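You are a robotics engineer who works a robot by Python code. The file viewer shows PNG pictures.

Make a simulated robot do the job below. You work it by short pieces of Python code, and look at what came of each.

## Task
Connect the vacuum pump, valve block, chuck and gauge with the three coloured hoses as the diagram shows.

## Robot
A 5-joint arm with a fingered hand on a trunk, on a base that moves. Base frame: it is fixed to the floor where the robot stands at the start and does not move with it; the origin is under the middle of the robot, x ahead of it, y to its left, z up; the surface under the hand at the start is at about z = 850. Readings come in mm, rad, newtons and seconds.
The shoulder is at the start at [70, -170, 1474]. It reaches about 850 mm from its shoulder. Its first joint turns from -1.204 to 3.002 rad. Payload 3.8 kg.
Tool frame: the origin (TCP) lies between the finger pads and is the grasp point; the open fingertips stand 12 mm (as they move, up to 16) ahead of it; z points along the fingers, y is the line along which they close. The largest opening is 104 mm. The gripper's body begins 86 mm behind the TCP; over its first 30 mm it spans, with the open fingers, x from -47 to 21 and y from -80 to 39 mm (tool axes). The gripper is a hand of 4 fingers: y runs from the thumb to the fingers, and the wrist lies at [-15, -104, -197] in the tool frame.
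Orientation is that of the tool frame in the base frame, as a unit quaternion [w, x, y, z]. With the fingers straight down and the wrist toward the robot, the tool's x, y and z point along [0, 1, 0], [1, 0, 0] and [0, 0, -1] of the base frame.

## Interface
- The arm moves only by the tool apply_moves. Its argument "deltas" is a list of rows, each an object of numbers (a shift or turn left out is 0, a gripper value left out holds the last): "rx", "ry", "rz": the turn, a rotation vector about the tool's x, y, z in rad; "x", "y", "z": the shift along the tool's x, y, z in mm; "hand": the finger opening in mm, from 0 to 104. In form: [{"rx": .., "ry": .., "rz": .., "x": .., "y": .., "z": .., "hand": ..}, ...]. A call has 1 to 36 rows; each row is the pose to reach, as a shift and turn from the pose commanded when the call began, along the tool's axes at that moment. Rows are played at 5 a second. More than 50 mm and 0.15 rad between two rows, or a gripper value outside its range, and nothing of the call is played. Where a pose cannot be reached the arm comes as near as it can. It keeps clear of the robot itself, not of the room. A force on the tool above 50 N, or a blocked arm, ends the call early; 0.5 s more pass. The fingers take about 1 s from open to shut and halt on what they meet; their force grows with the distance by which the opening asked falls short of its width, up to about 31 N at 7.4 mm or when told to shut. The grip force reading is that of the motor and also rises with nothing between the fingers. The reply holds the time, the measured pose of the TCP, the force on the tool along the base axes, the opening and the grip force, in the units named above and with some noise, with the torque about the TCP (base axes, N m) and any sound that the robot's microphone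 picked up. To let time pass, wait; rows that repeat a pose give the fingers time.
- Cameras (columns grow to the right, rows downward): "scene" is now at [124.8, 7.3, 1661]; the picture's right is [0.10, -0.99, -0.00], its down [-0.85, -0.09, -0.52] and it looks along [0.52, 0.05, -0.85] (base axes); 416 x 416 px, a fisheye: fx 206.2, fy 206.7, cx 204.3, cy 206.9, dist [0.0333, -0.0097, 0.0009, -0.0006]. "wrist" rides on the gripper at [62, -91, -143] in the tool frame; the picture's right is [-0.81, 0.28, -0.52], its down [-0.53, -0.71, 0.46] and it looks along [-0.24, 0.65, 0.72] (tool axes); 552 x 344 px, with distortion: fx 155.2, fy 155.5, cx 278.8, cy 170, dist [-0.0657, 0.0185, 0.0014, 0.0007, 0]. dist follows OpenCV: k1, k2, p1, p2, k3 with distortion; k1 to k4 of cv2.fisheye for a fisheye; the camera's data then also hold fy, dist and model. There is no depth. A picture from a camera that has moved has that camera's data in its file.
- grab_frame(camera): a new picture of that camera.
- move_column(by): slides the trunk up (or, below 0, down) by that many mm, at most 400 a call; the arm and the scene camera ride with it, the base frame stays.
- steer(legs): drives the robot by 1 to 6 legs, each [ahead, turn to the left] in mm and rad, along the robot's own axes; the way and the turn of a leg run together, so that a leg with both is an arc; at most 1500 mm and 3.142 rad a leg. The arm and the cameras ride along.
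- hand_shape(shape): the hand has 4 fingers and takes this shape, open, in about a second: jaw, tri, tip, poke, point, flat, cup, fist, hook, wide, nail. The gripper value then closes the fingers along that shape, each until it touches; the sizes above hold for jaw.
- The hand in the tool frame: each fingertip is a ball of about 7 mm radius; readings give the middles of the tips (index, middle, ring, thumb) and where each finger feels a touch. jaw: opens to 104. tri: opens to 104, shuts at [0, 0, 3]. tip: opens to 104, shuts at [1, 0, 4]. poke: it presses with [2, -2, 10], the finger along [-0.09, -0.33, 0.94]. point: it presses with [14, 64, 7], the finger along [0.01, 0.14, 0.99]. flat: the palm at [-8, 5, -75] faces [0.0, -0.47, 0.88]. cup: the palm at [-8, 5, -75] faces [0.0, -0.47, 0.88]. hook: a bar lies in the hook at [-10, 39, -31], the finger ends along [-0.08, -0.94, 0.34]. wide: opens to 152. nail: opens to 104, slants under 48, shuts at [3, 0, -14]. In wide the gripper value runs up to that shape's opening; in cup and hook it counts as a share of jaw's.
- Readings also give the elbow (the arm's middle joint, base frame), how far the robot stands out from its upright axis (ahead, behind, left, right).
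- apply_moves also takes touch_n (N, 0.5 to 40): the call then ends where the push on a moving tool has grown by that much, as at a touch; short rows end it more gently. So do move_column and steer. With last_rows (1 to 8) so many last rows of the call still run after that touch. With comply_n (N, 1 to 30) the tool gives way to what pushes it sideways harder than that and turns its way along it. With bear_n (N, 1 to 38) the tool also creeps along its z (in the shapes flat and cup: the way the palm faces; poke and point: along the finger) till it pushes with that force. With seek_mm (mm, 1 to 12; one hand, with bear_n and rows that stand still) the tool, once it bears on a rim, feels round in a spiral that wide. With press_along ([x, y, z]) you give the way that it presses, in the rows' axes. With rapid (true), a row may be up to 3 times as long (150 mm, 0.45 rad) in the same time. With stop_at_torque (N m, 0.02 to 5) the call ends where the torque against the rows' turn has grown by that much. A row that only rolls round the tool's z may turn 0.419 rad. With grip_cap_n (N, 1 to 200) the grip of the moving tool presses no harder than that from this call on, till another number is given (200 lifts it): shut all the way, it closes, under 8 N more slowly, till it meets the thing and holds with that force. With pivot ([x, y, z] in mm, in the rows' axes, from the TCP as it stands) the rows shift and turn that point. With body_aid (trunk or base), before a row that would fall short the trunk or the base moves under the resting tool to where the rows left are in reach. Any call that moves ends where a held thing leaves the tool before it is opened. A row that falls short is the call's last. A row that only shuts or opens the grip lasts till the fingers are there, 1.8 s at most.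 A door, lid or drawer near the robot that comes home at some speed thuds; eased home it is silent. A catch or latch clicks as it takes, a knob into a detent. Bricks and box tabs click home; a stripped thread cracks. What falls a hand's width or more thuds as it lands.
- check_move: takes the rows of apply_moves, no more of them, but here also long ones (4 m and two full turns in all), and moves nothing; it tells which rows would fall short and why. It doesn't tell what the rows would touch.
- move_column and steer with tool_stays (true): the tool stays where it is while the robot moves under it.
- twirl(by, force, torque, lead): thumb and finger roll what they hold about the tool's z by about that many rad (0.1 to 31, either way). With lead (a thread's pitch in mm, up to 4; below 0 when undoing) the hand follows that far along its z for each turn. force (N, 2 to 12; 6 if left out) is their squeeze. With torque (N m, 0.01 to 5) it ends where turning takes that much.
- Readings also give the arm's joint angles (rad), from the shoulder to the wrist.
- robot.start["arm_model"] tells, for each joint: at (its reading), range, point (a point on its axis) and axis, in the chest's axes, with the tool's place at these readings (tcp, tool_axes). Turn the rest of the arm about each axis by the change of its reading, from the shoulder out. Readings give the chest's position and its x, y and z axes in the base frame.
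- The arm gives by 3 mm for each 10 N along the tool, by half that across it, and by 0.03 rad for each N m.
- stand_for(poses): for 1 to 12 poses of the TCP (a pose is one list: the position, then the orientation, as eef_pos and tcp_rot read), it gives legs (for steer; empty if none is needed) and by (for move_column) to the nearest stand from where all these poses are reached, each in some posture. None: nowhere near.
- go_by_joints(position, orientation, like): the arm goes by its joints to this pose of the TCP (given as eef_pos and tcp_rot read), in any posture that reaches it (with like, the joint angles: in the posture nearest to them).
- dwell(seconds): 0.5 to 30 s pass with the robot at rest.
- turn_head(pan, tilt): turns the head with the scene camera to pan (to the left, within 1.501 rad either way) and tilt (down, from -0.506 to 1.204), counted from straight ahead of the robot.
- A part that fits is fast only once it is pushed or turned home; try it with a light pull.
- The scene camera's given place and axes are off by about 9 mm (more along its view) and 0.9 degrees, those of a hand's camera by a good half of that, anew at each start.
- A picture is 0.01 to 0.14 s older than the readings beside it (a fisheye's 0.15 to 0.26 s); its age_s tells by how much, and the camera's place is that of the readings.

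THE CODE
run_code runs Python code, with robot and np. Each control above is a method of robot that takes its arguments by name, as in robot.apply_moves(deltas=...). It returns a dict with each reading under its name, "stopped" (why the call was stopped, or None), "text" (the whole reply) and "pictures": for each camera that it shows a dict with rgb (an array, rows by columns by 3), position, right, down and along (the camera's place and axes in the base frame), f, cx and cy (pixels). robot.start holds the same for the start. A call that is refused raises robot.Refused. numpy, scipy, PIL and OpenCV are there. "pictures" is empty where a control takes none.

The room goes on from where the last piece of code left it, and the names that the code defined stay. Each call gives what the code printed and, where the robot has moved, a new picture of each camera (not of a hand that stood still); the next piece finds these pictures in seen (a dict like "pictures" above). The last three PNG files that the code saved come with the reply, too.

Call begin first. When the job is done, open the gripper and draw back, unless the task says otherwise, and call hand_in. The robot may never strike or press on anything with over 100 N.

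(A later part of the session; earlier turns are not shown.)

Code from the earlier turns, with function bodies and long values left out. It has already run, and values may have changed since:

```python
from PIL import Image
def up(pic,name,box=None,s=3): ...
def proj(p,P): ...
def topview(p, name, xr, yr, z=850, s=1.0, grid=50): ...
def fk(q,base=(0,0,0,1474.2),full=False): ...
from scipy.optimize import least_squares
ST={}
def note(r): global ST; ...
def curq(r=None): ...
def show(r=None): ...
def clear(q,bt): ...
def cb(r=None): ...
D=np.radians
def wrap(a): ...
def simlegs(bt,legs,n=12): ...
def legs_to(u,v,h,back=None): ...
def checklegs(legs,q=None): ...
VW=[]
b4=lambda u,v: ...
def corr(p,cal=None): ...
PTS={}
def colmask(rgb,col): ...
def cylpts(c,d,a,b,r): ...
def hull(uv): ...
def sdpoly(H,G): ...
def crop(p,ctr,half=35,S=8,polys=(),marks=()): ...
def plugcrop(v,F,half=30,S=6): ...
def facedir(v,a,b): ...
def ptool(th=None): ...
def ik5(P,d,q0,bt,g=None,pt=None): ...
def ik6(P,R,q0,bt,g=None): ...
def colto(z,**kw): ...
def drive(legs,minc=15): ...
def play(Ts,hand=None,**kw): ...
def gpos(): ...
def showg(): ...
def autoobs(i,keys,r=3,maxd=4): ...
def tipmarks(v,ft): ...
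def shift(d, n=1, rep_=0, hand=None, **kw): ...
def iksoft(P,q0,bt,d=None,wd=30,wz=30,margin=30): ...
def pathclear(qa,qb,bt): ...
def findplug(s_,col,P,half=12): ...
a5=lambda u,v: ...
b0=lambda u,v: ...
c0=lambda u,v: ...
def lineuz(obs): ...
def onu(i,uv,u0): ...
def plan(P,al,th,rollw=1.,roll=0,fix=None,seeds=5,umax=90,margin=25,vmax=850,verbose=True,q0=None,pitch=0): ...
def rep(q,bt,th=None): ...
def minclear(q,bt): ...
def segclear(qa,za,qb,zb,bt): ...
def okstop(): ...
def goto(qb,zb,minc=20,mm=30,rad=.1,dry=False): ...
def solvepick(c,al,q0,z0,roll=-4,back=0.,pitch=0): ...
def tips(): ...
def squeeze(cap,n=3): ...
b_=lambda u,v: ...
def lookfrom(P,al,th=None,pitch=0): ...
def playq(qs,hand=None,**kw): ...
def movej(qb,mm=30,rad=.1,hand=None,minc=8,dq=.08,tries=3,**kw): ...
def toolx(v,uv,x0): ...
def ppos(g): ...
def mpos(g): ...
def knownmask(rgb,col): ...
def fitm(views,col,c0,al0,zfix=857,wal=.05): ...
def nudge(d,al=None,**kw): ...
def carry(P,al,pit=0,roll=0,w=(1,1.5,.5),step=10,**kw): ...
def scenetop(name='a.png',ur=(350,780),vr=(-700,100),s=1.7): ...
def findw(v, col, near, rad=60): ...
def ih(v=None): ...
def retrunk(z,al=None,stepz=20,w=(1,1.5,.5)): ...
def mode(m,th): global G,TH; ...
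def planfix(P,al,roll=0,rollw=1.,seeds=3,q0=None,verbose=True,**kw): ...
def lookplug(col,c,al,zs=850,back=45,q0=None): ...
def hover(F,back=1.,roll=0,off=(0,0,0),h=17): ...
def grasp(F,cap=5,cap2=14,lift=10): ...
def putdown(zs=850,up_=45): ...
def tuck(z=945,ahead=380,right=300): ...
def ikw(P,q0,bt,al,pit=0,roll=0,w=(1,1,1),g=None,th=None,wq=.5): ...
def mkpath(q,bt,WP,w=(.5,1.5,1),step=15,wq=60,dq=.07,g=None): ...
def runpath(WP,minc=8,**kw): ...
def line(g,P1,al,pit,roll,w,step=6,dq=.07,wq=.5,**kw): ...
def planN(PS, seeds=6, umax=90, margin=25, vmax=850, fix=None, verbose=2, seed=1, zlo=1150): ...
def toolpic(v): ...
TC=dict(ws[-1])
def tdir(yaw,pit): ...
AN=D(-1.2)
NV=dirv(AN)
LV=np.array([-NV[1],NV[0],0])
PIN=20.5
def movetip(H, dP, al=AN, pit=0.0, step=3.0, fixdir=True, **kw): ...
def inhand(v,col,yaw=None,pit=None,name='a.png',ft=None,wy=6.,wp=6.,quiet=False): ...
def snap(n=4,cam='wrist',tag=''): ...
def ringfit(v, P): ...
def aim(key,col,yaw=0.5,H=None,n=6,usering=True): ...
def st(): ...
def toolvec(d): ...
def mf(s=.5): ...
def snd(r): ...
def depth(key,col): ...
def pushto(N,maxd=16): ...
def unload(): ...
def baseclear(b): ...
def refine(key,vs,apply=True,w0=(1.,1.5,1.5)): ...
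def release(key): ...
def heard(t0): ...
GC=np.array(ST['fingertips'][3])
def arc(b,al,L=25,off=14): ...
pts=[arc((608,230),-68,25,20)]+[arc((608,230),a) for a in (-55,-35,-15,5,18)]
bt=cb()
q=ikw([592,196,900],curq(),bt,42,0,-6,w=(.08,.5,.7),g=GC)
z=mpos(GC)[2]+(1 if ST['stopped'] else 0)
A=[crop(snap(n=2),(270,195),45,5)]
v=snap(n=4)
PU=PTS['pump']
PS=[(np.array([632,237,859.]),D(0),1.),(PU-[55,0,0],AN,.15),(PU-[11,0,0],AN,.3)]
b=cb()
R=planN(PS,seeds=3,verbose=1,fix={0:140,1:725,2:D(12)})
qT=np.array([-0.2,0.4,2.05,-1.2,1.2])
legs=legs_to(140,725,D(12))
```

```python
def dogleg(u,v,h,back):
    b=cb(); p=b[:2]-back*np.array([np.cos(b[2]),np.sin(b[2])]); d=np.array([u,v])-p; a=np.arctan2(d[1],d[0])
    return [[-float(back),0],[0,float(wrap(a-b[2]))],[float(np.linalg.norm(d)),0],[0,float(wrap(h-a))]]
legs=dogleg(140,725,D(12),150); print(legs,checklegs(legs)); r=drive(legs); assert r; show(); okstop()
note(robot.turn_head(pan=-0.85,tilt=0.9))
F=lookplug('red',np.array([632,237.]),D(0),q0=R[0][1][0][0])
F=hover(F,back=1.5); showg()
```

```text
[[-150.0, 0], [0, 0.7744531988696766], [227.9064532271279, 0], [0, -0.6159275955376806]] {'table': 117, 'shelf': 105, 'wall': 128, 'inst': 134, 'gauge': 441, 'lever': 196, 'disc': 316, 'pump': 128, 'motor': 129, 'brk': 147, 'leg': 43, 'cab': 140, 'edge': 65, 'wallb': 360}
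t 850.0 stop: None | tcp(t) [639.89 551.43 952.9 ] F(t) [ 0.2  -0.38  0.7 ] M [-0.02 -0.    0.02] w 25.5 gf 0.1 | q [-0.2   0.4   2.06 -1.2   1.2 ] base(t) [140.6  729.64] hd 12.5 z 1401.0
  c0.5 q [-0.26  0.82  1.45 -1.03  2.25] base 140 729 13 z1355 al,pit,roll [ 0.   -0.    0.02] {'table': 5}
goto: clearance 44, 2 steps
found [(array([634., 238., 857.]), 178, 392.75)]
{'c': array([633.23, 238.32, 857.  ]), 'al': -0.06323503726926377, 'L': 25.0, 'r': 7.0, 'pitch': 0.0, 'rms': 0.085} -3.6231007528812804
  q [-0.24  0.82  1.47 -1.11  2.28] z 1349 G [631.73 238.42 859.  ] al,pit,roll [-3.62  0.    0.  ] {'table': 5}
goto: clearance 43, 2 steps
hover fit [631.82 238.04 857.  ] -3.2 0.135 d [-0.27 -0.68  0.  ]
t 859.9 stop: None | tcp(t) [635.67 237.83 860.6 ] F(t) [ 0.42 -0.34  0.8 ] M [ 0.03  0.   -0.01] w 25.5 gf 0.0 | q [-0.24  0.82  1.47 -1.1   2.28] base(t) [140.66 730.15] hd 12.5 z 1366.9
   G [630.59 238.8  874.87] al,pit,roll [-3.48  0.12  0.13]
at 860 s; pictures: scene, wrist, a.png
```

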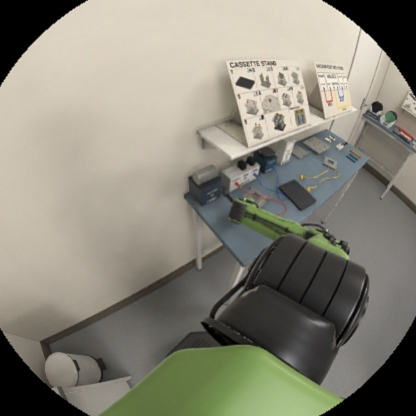

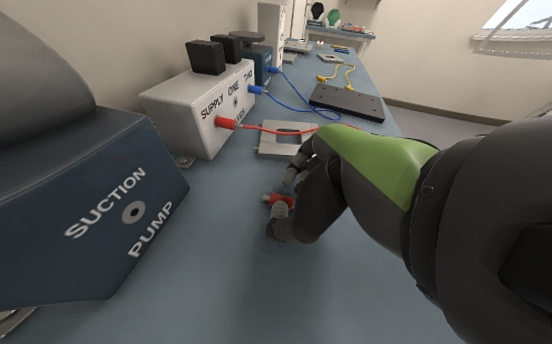

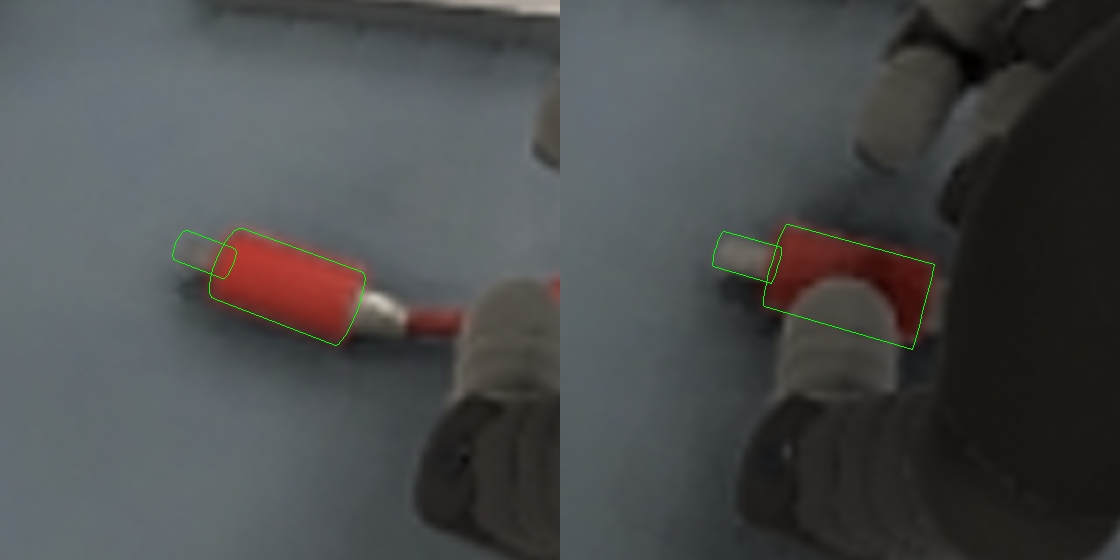

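```python
grasp(F,cap2=24)
n0=len(VW)
for i in (n0-2,n0-1): a=inhand(VW[i],'red',pit=0,name=None,ft=VW[i]['ft'])
runpath([([640,255,890],-2),([665,300,905],-1.2)],w=(2,2,.1),step=10); note(robot.dwell(seconds=.5)); vA=snap(n=6,tag='pump')
runpath([([685,300,897],-1.2)],w=(2,2,.1),step=10); squeeze(30,2); vB=snap(n=6,tag='pump')
refine('pump',[vA,vB],w0=(.7,1,1))
H,e=aim('pump','red',yaw=1.); showg()
```

```text
t 862.2 stop: the force on the tool changed by as much as was asked; the commanded pose is now the measured one | tcp(t) [635.36 237.19 844.7 ] F(t) [-0.76 -0.07  1.9 ] M [ 0.05 -0.02 -0.03] w 25.6 gf 0.0 | q [-0.25  0.82  1.48 -1.11  2.29] base(t) [140.07 729.6 ] hd 12.5 z 1346.5
   G [630.26 238.23 858.96] al,pit,roll [-3.54  0.2  -0.1 ]
   w 25.6 gf 0.0 tips [[2.4, 19.5, -13.4], [-9.1, -4.2, -46.8], [2.0, -19.7, -16.4]] touch [None, None, None, [-2.1, -22.5, -8.2]]
   w 10.3 gf 2.6 tips [[2.0, 10.8, -14.7], [-8.1, -2.9, -49.7], [2.6, -14.1, -15.2]] touch [[3.6, 6.6, -13.8], None, None, [0.6, -10.2, -12.2]]
   w 6.9 gf 10.8 tips [[5.1, 10.0, -12.7], [-8.3, -1.9, -58.5], [2.8, -13.2, -15.4]] touch [[5.0, 5.2, -12.9], None, None, [3.1, -7.7, -12.7]]
t 865.9 stop: None | tcp(t) [636.21 237.55 854.1 ] F(t) [ 0.83 -0.37 -0.3 ] M [ 0.02 -0.02  0.01] w 6.9 gf 10.8 | q [-0.25  0.82  1.48 -1.11  2.28] base(t) [140.93 729.01] hd 12.5 z 1357.4
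   G [631.1  238.56 868.36] al,pit,roll [-3.38  0.24 -0.02]
in hand c [  3.84  -1.2  -13.55] yaw 0.3 pitch 0.0 cost 2.85 mid [  2.3   -1.65 -14.95]
in hand c [  3.66  -1.14 -11.76] yaw 3.4 pitch 0.0 cost 2.45 mid [  3.95  -1.6  -14.05]
  q [-0.25  0.84  1.57 -1.18  2.27] z 1357 G [640. 255. 890.] al,pit,roll [-1.75  0.48 -0.77] {'table': 36}
  q [-0.16  0.77  1.64 -1.28  2.19] z 1357 G [665. 300. 905.] al,pit,roll [-0.92  0.82  1.95] {'table': 49}
rows 9 min clearance 22
  q [-0.07  0.73  1.54 -1.24  2.13] z 1358 G [685. 300. 897.] al,pit,roll [-1.2   0.7   3.19] {'table': 41, 'inst': 43, 'pump': 43, 'motor': 55}
rows 3 min clearance 41
   w 6.8 gf 13.5 tips [[3.0, 10.2, -12.3], [-8.3, -1.9, -58.5], [4.4, -12.6, -15.4]] touch [[4.0, 4.8, -12.3], None, None, [4.5, -8.2, -13.8]]
   off [ 1.11 -0.86] rms 6.0
   off [ 0.26 -0.64] rms 4.7
pump [741.73 298.75 894.27] [-0.51  0.2   0.33 -0.07]
in hand c [  4.66  -0.72 -10.99] yaw 1.0 pitch 14.0 cost 3.42 mid [  3.7   -1.2  -13.85]
ring px off [-0.34  0.09] rms 4.9 | hole-tip: gap 34.2 left 1.6 up -5.9 | plug al -0.9 pit 14.8
t 870.3 stop: None | tcp(t) [689.64 299.18 882.3 ] F(t) [-1.23 -0.24 -0.2 ] M [-0.02  0.01  0.02] w 6.8 gf 13.5 | q [-0.08  0.73  1.54 -1.24  2.14] base(t) [140.64 729.42] hd 12.5 z 1357.6
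   G [684.32 299.17 896.51] al,pit,roll [-1.14  0.91  3.25]
at 870 s; pictures: scene, wrist, b.png, a.png
```

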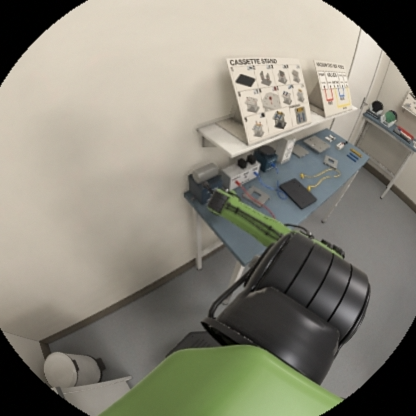

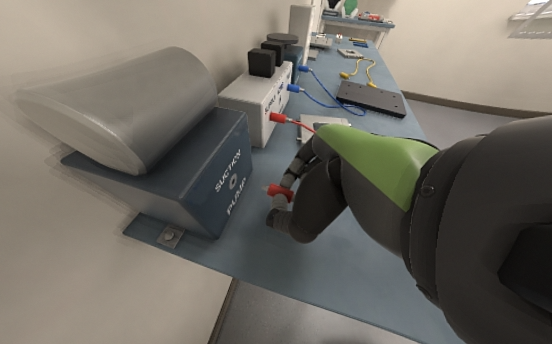

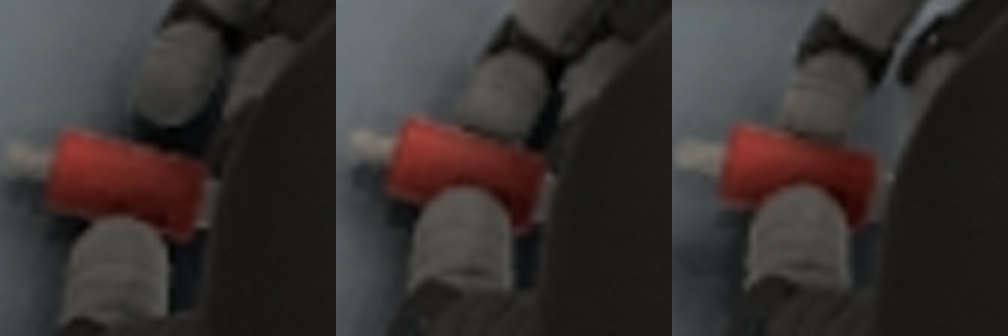

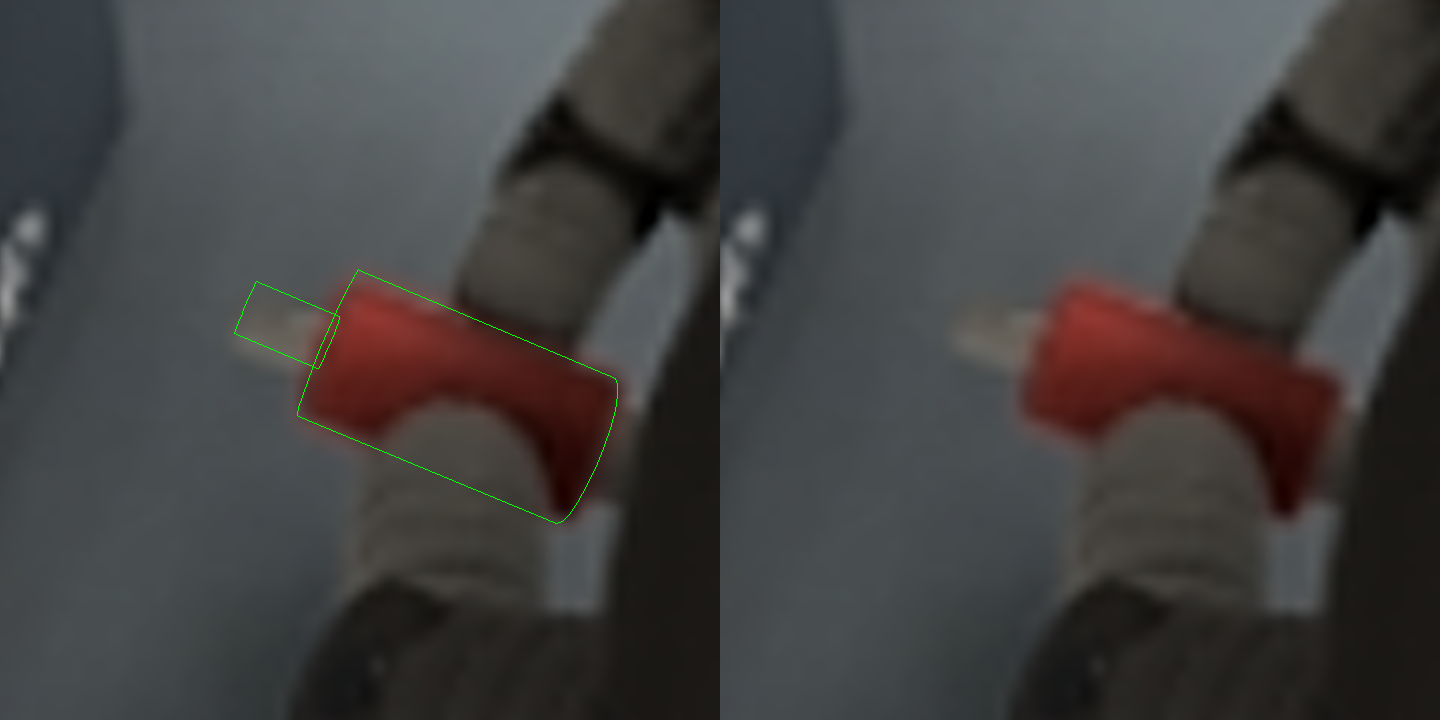

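```python
def inhand(v,col,yaw=None,pit=None,name='a.png',ft=None,wy=6.,wp=6.,quiet=False):
    rgb=v['rgb']; ft=np.array(v.get('ft',ST['fingertips']) if ft is None else ft); mid=(ft[0]+ft[3])/2; m=colmask(rgb,col)
    yy,xx=np.mgrid[170:217,255:305]; Gp=np.c_[xx.ravel(),yy.ravel()]
    th=proj(TC,ft[3])+[.5,-1.]; occ=(np.hypot(Gp[:,0]-th[0],np.minimum(Gp[:,1]-th[1],0))<11.)|(Gp[:,0]>295.5)
    Gp=Gp[~occ]; mm=m[Gp[:,1],Gp[:,0]]; mm=np.clip(mm/max(np.percentile(mm[mm>.3],40),.3),0,1)
    xi=np.r_[mid+[0,0.5,0.7],D(yaw or 0)*50,D(pit or 0)*50]; x=xi.copy()
    for soft in (2,.8):
        def res(x):
            H=hull(proj(TC,cylpts(x[:3],tdir(x[3]/50,x[4]/50),-12.5,12.5,7)))
            return np.r_[1/(1+np.exp(sdpoly(H,Gp)/(soft*.5)))-mm,(x[1]-xi[1])*3,(x[4]-xi[4])*(.02 if pit is None else wp),(x[3]-xi[3])*(.02 if yaw is None else wy)]
        o=least_squares(res,x,max_nfev=60); x=o.x
    d=tdir(x[3]/50,x[4]/50); c=x[:3]
    if not quiet: print('in hand c',c,'yaw %.1f pitch %.1f'%tuple(np.degrees(x[3:]/50)),'cost %.2f'%o.cost,'mid',mid)
    im=crop({'rgb':rgb},(278,194),24,10,[hull(proj(TC,cylpts(c,d,-12.5,12.5,7))),hull(proj(TC,cylpts(c,d,12.5,PIN,2.5)))],[th])
    if name: Image.fromarray(im).save(name)
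    return dict(c=c,d=d,im=im,yaw=np.degrees(x[3]/50),pit=np.degrees(x[4]/50))
a=[inhand(x,'red',yaw=y,name=None) for x,y in ((vA,1.),(VW[-1],1.),(VW[-1],-1.))]
Image.fromarray(np.hstack([x['im'] for x in a])).save('a.png')
```

```text
in hand c [  5.03  -0.86 -11.41] yaw 1.0 pitch 5.4 cost 4.75 mid [  4.75  -1.3  -14.05]
in hand c [  4.98  -0.75 -11.36] yaw 1.0 pitch 8.8 cost 4.80 mid [  3.7   -1.2  -13.85]
in hand c [  4.72  -0.75 -11.38] yaw -1.0 pitch 7.1 cost 4.63 mid [  3.7   -1.2  -13.85]
at 870 s; pictures: a.png
```

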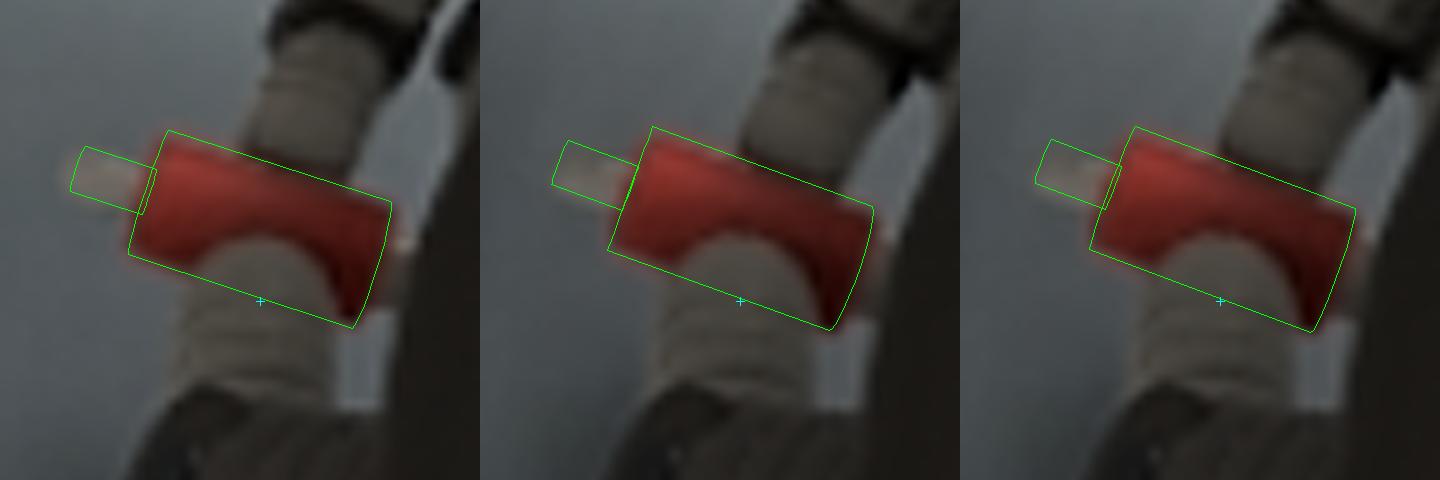

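```python
H,e=aim('pump','red',yaw=.5)
r=movetip(H,e-14*NV,pit=D(2),step=4); okstop(); note(robot.dwell(seconds=.5))
H,e=aim('pump','red',yaw=.5)
r=movetip(H,e-4*NV,pit=D(2),step=3); okstop(); note(robot.dwell(seconds=.5))
H,e=aim('pump','red',yaw=.5,usering=False); showg(); print(clear(curq(),cb()))
```

```text
in hand c [  4.91  -0.75 -11.36] yaw 0.5 pitch 8.3 cost 4.67 mid [  3.7   -1.2  -13.85]
ring px off [-0.34  0.09] rms 4.9 | hole-tip: gap 33.7 left 1.6 up -4.3 | plug al -1.1 pit 9.1
in hand c [  2.95  -0.7  -10.94] yaw 0.5 pitch 1.7 cost 4.19 mid [  2.85  -1.15 -13.4 ]
ring px off [-0.83  0.2 ] rms 6.9 | hole-tip: gap 15.5 left -1.9 up 3.4 | plug al -0.8 pit -4.9
in hand c [  3.25  -0.71 -10.97] yaw 0.5 pitch 3.3 cost 4.35 mid [  2.85  -1.15 -13.4 ]
ring px off [0.57 0.25] rms 6.8 | hole-tip: gap 4.9 left 1.5 up -0.1 | plug al -1.4 pit 3.6
t 874.4 stop: None | tcp(t) [720.  299.3 882.7] F(t) [-0.61  0.4   0.4 ] M [-0.03  0.01  0.  ] w 6.7 gf 13.9 | q [ 0.05  0.69  1.42 -1.22  2.06] base(t) [140.64 729.42] hd 12.5 z 1357.6
   G [714.79 299.09 896.95] al,pit,roll [-1.72  0.42  4.3 ]
{'table': 38.96799925053756, 'shelf': 68.87901340445221, 'wall': 112.4447590054067, 'inst': 13.973605048986883, 'gauge': 429.0046118164049, 'lever': 132.69358851194627, 'disc': 290.1980501687581, 'pump': 13.973605048986883, 'motor': 25.973605048986883, 'brk': 94.35539180274493}
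at 874 s; pictures: scene, wrist, a.png
```

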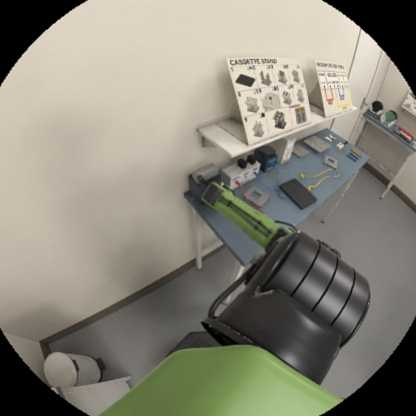

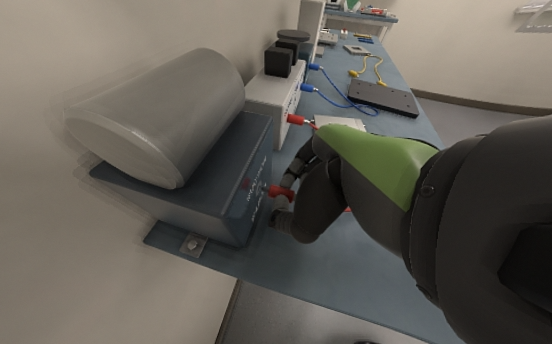

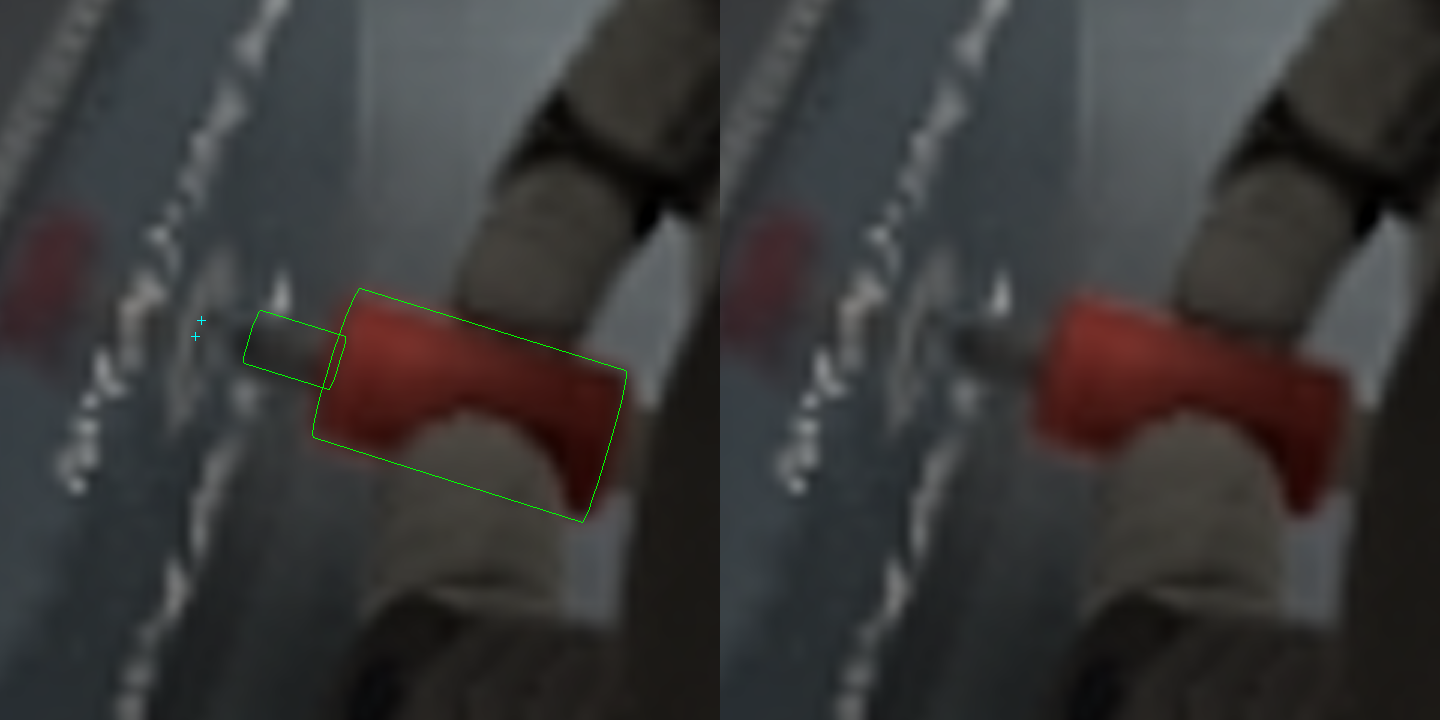

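```python
r=movetip(H,.8*LV+3.2*NV,step=1.5,fixdir=False); okstop()
t0=ST['time_s']; pushto(6,9); depth('pump','red'); pushto(12.5,10); depth('pump','red'); print(heard(t0))
H2,e=aim('pump','red',yaw=.5,usering=False); tips()
```

```text
push 2.1 [-2.25  0.39  0.2 ] []
   push 3.7 [-4.39  1.76  0.39] []
   push 4.7 [-4.94  1.8   0.4 ] []
   push 5.7 [-4.73  0.89  0.72] []
   push 6.7 [-5.59  0.04  0.35] []
   push 7.7 [-7.27  1.49 -0.4 ] []
   body front beyond panel -6.4 c in hand [  3.45  -1.28 -13.16]
   push 2.5 [-9.71  1.45 -0.62] []
   push 3.7 [-12.19   0.9   -0.56] []
   push 4.7 [-12.45   0.95  -0.21] []
   push 5.7 [-9.76 -0.02 -0.28] ['heard: snap']
   push 7.0 [-11.08  -0.49   0.1 ] []
   push 8.0 [-12.82   0.79   0.22] []
   body front beyond panel 8.7 c in hand [10.16 -0.51 -9.31]
[(888.6, 'heard: snap')]
in hand c [10.16 -0.51 -9.31] yaw 0.5 pitch -7.3 cost 35.51 mid [  3.1  -1.  -14.1]
ring px off [-0.19  3.84] rms 14.0 | hole-tip: gap -16.5 left -0.7 up 3.2 | plug al -0.7 pit -6.9
   w 6.4 gf 30.2 tips [[3.2, 10.3, -13.6], [-7.9, -3.2, -57.9], [3.0, -12.3, -14.6]] touch [[4.3, 5.0, -10.4], None, None, [4.8, -7.5, -10.9]]
at 891 s; pictures: scene, wrist, a.png
```

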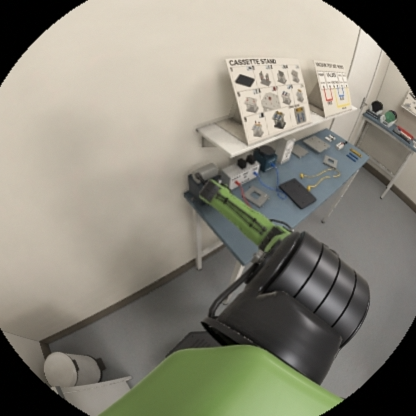

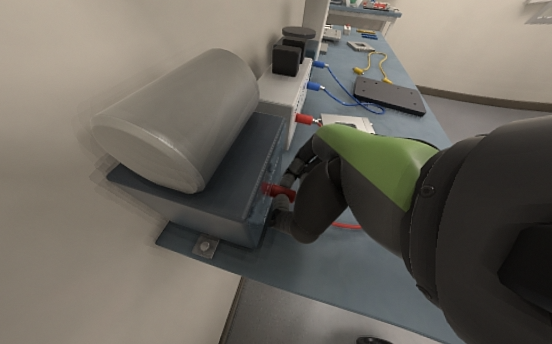

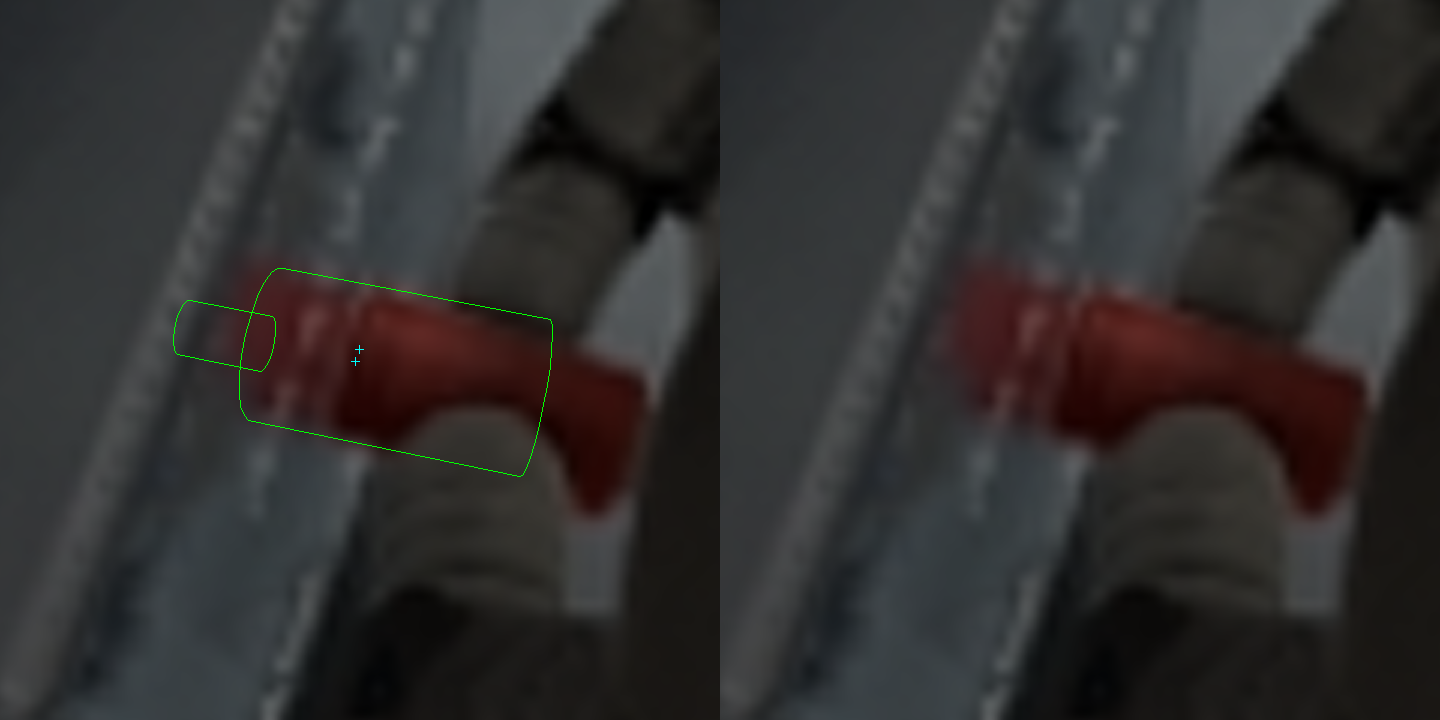

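```python
pushto(16,5); unload()
r=movetip(H,-2.5*NV,step=1.3,fixdir=False); print(mf())
release('pump'); print(heard(t0))
bt=cb(); q=ikw([610,330,965],curq(),bt,10,0,0,w=(.5,.5,.2),wq=20); rep(q,bt); assert movej(q); okstop(); note(robot.dwell(seconds=.5))
v=snap(n=4); up(v,'b.png',s=2); im=scenetop('c.png',(380,800),(-600,420),1.3)
```

```text
push 1.6 [-14.49   1.47   1.97] []
   push 2.6 [-16.08  -0.7    0.85] []
   unload [-8.54 -0.43  0.18]
   unload [-2.75 -0.98 -1.05]
   unload [-1.36  0.27 -2.49]
[ 3.26  0.04 -2.81]
   w 28.8 gf 0.0 tips [[2.0, 21.5, -14.1], [-8.2, -4.1, -48.2], [2.2, -22.8, -15.1]] touch None
[(888.6, 'heard: snap')]
  q [-0.34  0.91  2.01 -1.55  2.16] z 1358 G [610. 330. 965.] al,pit,roll [ 5.96 -5.87 -6.31] {}
at 908 s; pictures: scene, wrist, a.png, b.png, c.png
```

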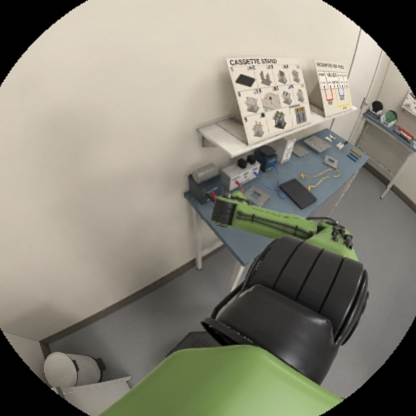

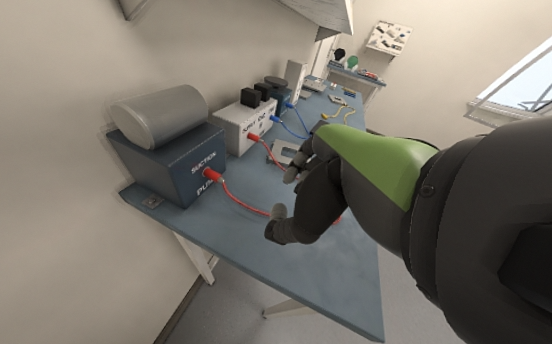

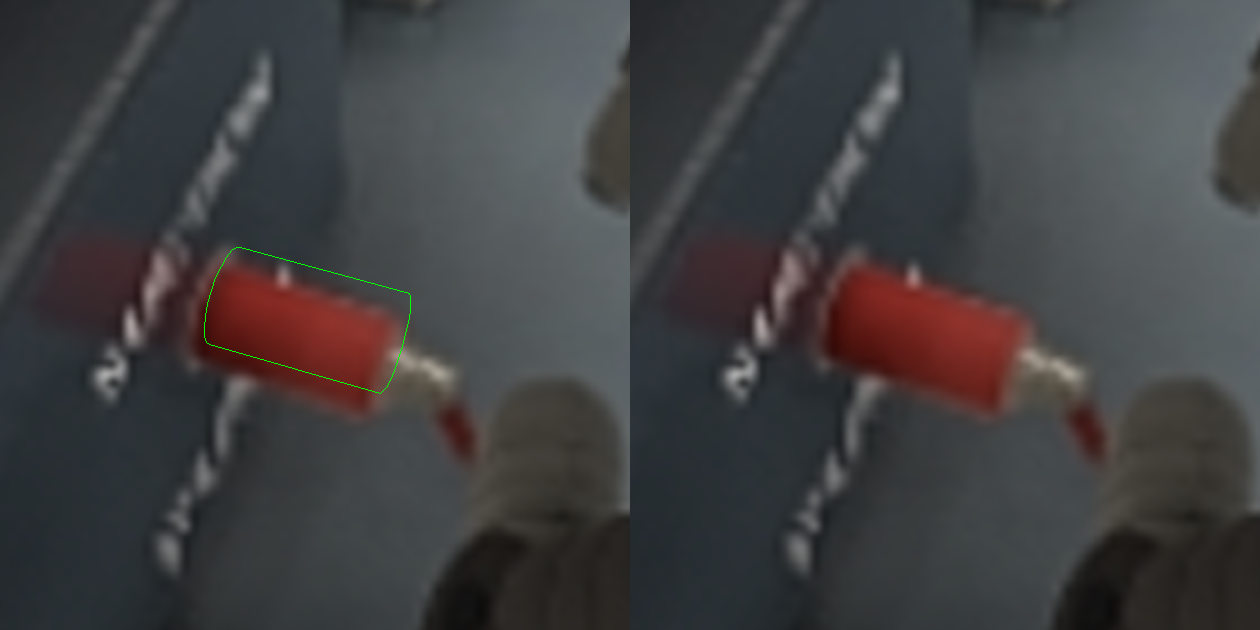

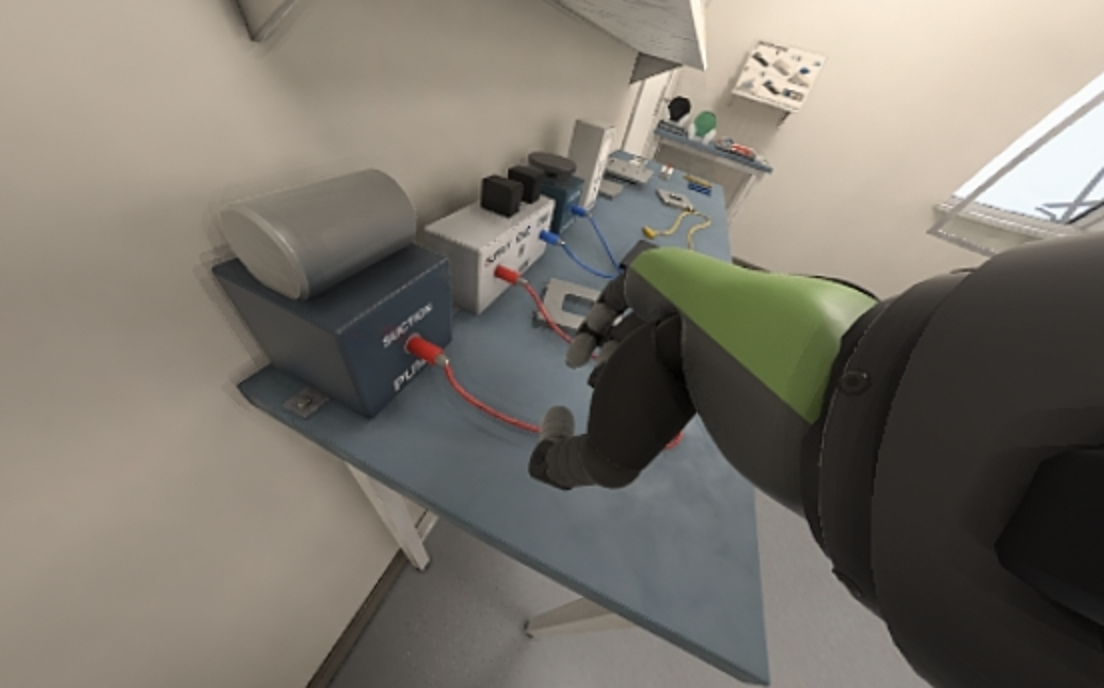

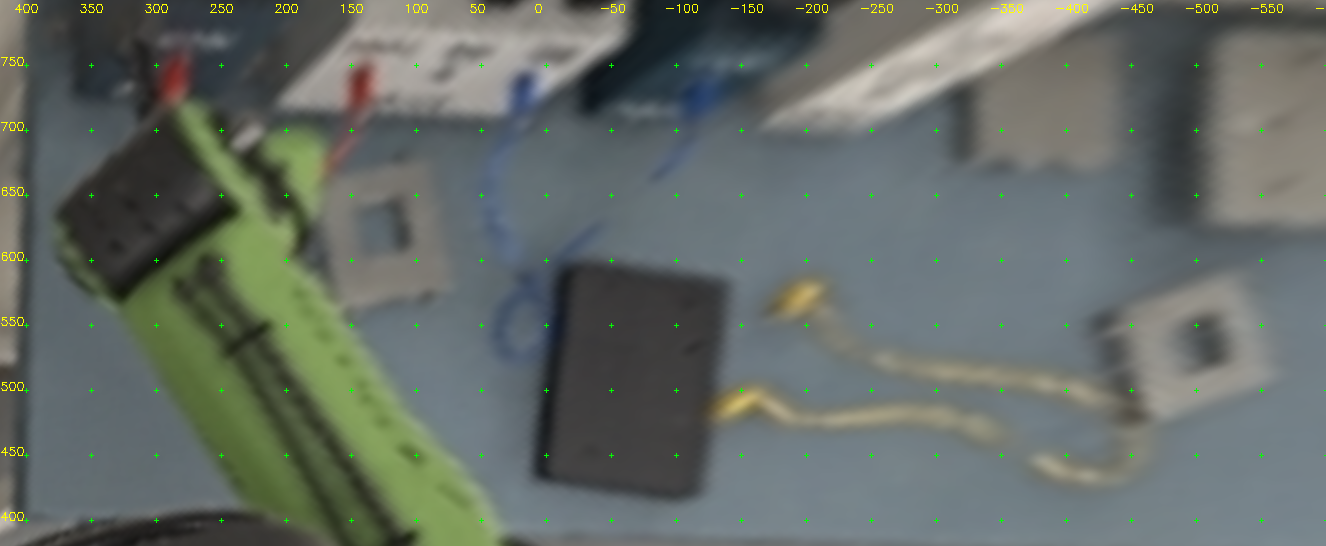

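```python
GA=PTS['gauge'].copy()
PS=[(np.array([628,-226,859.]),D(15),1.),(GA-[55,0,0],AN,.15),(GA-[11,0,0],AN,.3)]
R=planN(PS,seeds=4,verbose=2,umax=80)
R1=planN([(np.array([592,-210,859.]),D(125),1.)]+PS[1:],seeds=4,verbose=1,umax=80)
```

```text
c2.3 base 80 222 21.8
  q [-0.31  0.84  1.27 -0.75  2.22] z 1389 G [ 628. -226.  859.] al,pit,roll [15. -0.  0.] {'table': 5}
  q [-0.06  0.79  1.22 -1.07  2.22] z 1390 G [ 676.57 -224.    895.11] al,pit,roll [-1.2   0.   -0.28] {'table': 41, 'gauge': 52}
  q [ 0.12  0.77  1.09 -1.06  2.1 ] z 1370 G [ 720.55 -224.    895.12] al,pit,roll [-1.2   0.    0.12] {'table': 41, 'shelf': 49, 'inst': 38, 'gauge': 8, 'disc': 48}
c2.8 base 75 250 17.9
  q [-0.13  0.76  1.08 -0.63  2.02] z 1406 G [ 628.04 -225.79  859.04] al,pit,roll [15.02  0.   -0.04] {'table': 5}
  q [ 0.07  0.76  1.12 -1.01  2.09] z 1385 G [ 676.58 -224.04  895.2 ] al,pit,roll [-1.19  0.01  0.58] {'table': 41, 'gauge': 52}
  q [ 0.23  0.76  1.03 -1.04  1.98] z 1350 G [ 720.51 -224.08  895.24] al,pit,roll [-1.19  0.    0.44] {'table': 41, 'shelf': 48, 'inst': 39, 'gauge': 8, 'disc': 48}
c16.1 base 14 -71 46.6
  q [-0.88  1.32  1.33  0.5   1.78] z 1311 G [ 591.96 -209.96  859.02] al,pit,roll [124.99  -0.01  -0.  ] {'table': 5}
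  q [-0.08  0.75  1.47 -1.6   2.55] z 1364 G [ 676.58 -224.    895.09] al,pit,roll [-1.19 -0.    0.4 ] {'table': 41, 'gauge': 52}
  q [ 0.05  0.77  1.32 -1.55  2.46] z 1347 G [ 720.54 -224.    895.13] al,pit,roll [-1.2 -0.   0.4] {'table': 41, 'shelf': 49, 'inst': 38, 'gauge': 8, 'disc': 48}
at 908 s; pictures: none, as the robot has not moved
```

```python
goto(qT,1410)
b=cb(); p1=np.array([55.,548]); d=p1-b[:2]; a1=np.arctan2(-d[1],-d[0]); d2=np.array([73.,228])-p1; a2=np.arctan2(-d2[1],-d2[0])
legs=[[0,wrap(a1-b[2])],[-np.linalg.norm(d),0],[0,wrap(a2-a1)],[-np.linalg.norm(d2),0],[0,wrap(D(21)-a2)]]; print(np.round(legs,2),checklegs(legs))
print(max(fk(curq(),x)[1,3] for x in simlegs(cb(),legs)))
r=drive(legs); assert r; show(); okstop()
note(robot.turn_head(pan=-0.85,tilt=0.95)); im=scenetop('c.png',(380,800),(-600,420),1.3)
```

```text
goto: clearance 62, 2 steps
[[   0.      0.91]
 [-201.88    0.  ]
 [   0.      0.5 ]
 [-320.51    0.  ]
 [   0.     -1.26]] {'table': 126, 'shelf': 74, 'wall': 126, 'inst': 105, 'gauge': 266, 'lever': 114, 'disc': 160, 'pump': 97, 'motor': 95, 'brk': 104, 'leg': 31, 'cab': 134, 'edge': 66, 'wallb': 359}
1017.4080801812331
t 922.1 stop: None | tcp(t) [587.32 124.44 962.  ] F(t) [-0.09 -0.29 -0.7 ] M [ 0.01  0.02 -0.01] w 28.8 gf 0.0 | q [-0.2   0.4   2.05 -1.2   1.2 ] base(t) [ 68.01 229.27] hd 20.8 z 1410.9
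at 923 s; pictures: scene, wrist, c.png
```

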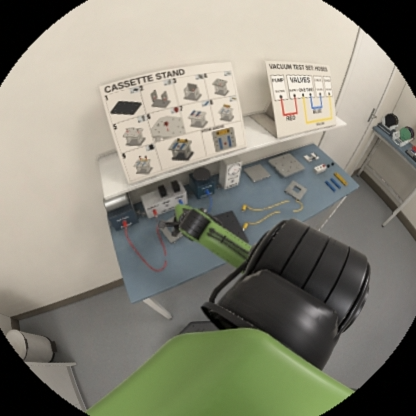

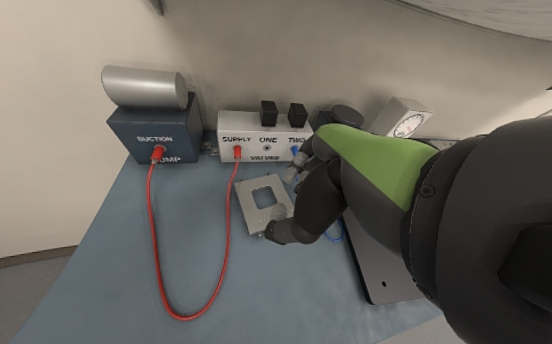

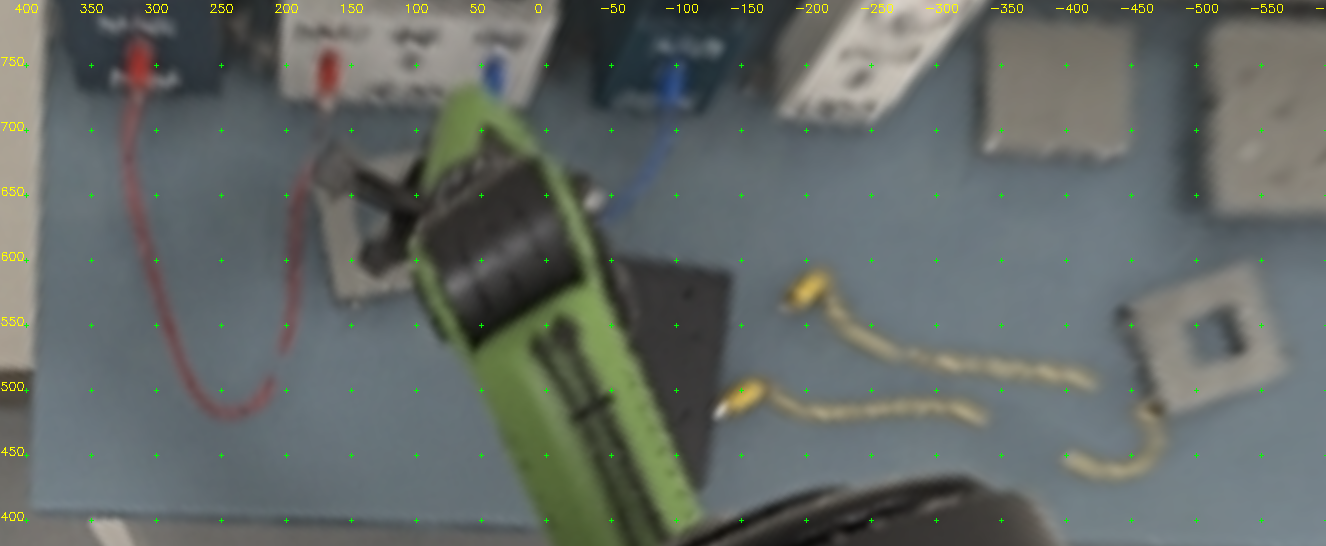

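```python
bt=cb(); q=ikw([560,-120,965],curq(),bt,55,0,0,w=(.2,.5,.5),wq=10); rep(q,bt); assert movej(q); okstop()
mode('tip',4); note(robot.apply_moves(deltas=[{'hand':26.}]*3)); note(robot.apply_moves(deltas=[{'hand':4.}]*3)); tips()
q=ikw([540,-270,925],curq(),bt,50,0,0,w=(.2,.5,.5),wq=10); rep(q,bt); assert movej(q); okstop(); note(robot.dwell(seconds=.5))
v=snap(n=4); topview(corr(v),'c.png',(440,740),(-340,-60),856,3,50); print(findw(v,'yellow',np.array([560,-190,857.]),80))
```

```text
q [-0.56  0.99  1.93 -1.22  2.11] z 1411 G [ 560. -120.  965.] al,pit,roll [ 28.72 -11.79  -6.1 ] {}
   w 5.4 gf 0.0 tips [[1.0, 7.9, 2.7], [-9.9, -3.4, -47.8], [0.1, -7.3, 2.1]] touch None
  q [-0.82  1.23  1.61 -0.88  2.18] z 1411 G [ 540. -270.  925.] al,pit,roll [ 39.26  -1.63 -11.75] {}
[(array([ 599.35, -208.4 ,  857.  ]), np.float64(129.08489973065076), 411.0), (array([ 515.67, -157.87,  857.  ]), np.float64(121.10140245896982), 362.25)]
at 933 s; pictures: scene, wrist, c.png
```

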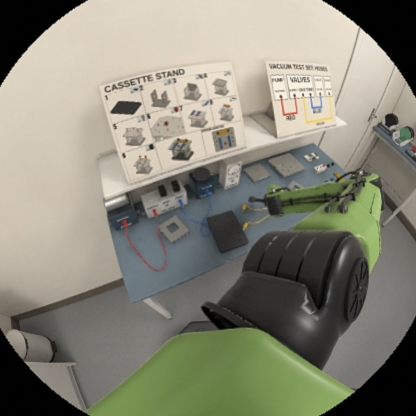

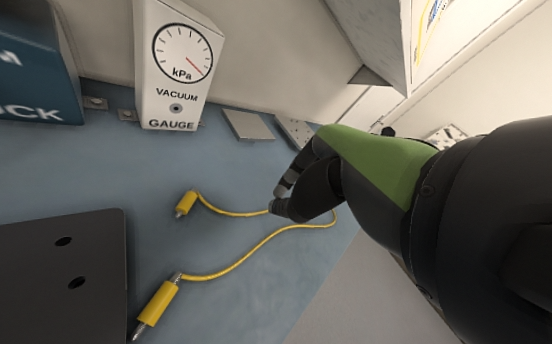

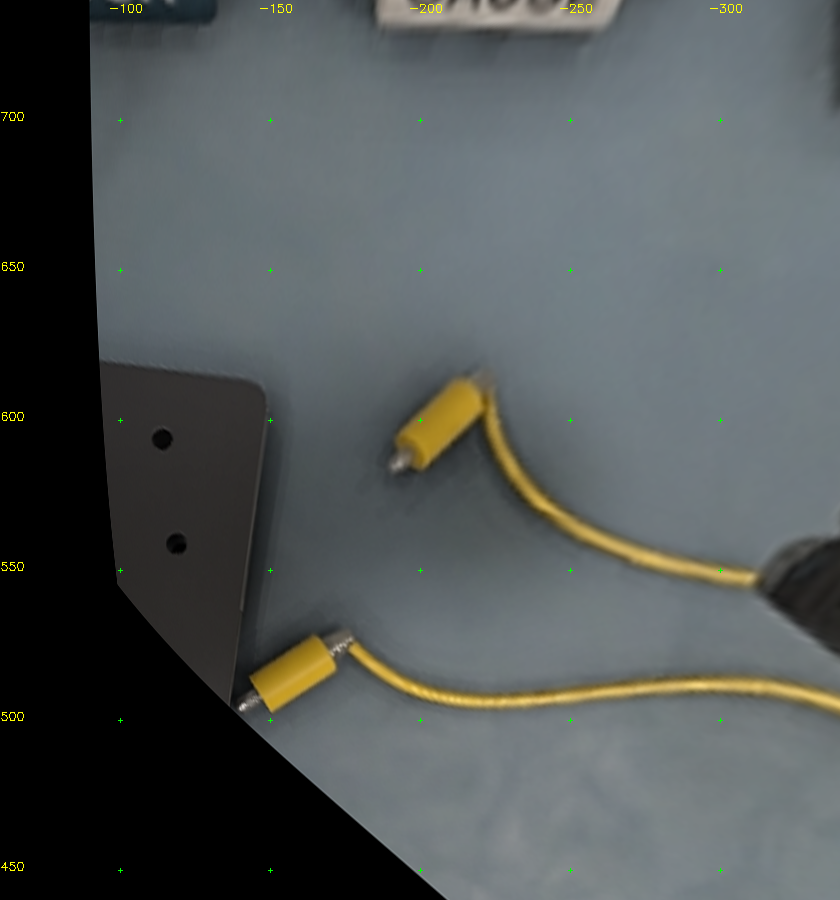

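```python
GC=np.array(ST['fingertips'][0]); bt=cb()
pts=[arc((613,-223),131,27,-20)]+[arc((613,-223),a,25,-14) for a in (118,100,80,60,40,20,5,-6)]; print(np.round(pts))
q=ikw(np.r_[pts[0],900],curq(),bt,45,0,3,w=(.08,.5,.7),g=GC); rep(q,bt); assert movej(q); okstop()
assert line(GC,np.r_[pts[0],868],45,0,3,(.08,.5,.7),step=6,touch_n=3.); okstop()
note(robot.move_column(by=float(860.-ppos(GC)[2]),touch_n=1.5)); print(ppos(GC),mpos(GC),ST['stopped']); tips(); showg()
z=mpos(GC)[2]+(1 if ST['stopped'] else 0); A=[crop(snap(n=2),(280,190),45,5)]
for P in pts[1:5]:
    assert line(GC,np.r_[P,z],45,0,3,(.08,.5,.7),step=4); okstop()
A.append(crop(snap(n=2),(280,190),45,5))
for P in pts[5:]:
    assert line(GC,np.r_[P,z],45,0,3,(.08,.5,.7),step=4); okstop()
A.append(crop(snap(n=2),(280,190),45,5)); Image.fromarray(np.hstack(A)).save('b.png')
assert line(GC,mpos(GC)+[-2,5,40],45,0,0,(.08,.5,.7),step=8); okstop()
assert line(GC,[570,-270,920],45,0,-3,(.08,.5,.7),step=10); okstop(); note(robot.dwell(seconds=.5))
v=snap(n=4); topview(corr(v),'c.png',(440,740),(-340,-60),856,3,50); print(findw(v,'yellow',np.array([570,-200,857.]),90))
```

```text
[[ 580. -216.]
 [ 589. -207.]
 [ 595. -201.]
 [ 604. -196.]
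 [ 613. -194.]
 [ 623. -196.]
 [ 632. -201.]
 [ 637. -207.]
 [ 639. -212.]]
  q [-0.71  1.14  1.45 -0.33  1.78] z 1411 G [ 571.44 -212.58  899.33] al,pit,roll [66.56  4.44 -6.06] {'table': 60}
[ 581.7  -215.7   861.34] [ 581.15 -217.17  861.25] None
   w 5.5 gf 0.1 tips [[0.8, 8.8, 3.8], [-9.2, -4.0, -47.3], [0.2, -10.2, 3.1]] touch None
t 938.4 stop: None | tcp(t) [ 576.2  -208.27  864.  ] F(t) [-0.68  0.84  0.2 ] M [ 0.04 -0.02  0.  ] w 5.5 gf 0.1 | q [-0.35  0.83  1.44 -1.    1.8 ] base(t) [ 67.35 228.53] hd 20.8 z 1406.7
   G [ 576.67 -207.88  860.61] al,pit,roll [29.04  2.95 -6.49]
[(array([ 514.21, -155.19,  857.  ]), np.float64(126.69539907792588), 422.25), (array([ 650.85, -216.42,  857.  ]), np.float64(61.68597631649808), 338.5)]
at 953 s; pictures: scene, wrist, b.png, c.png
```

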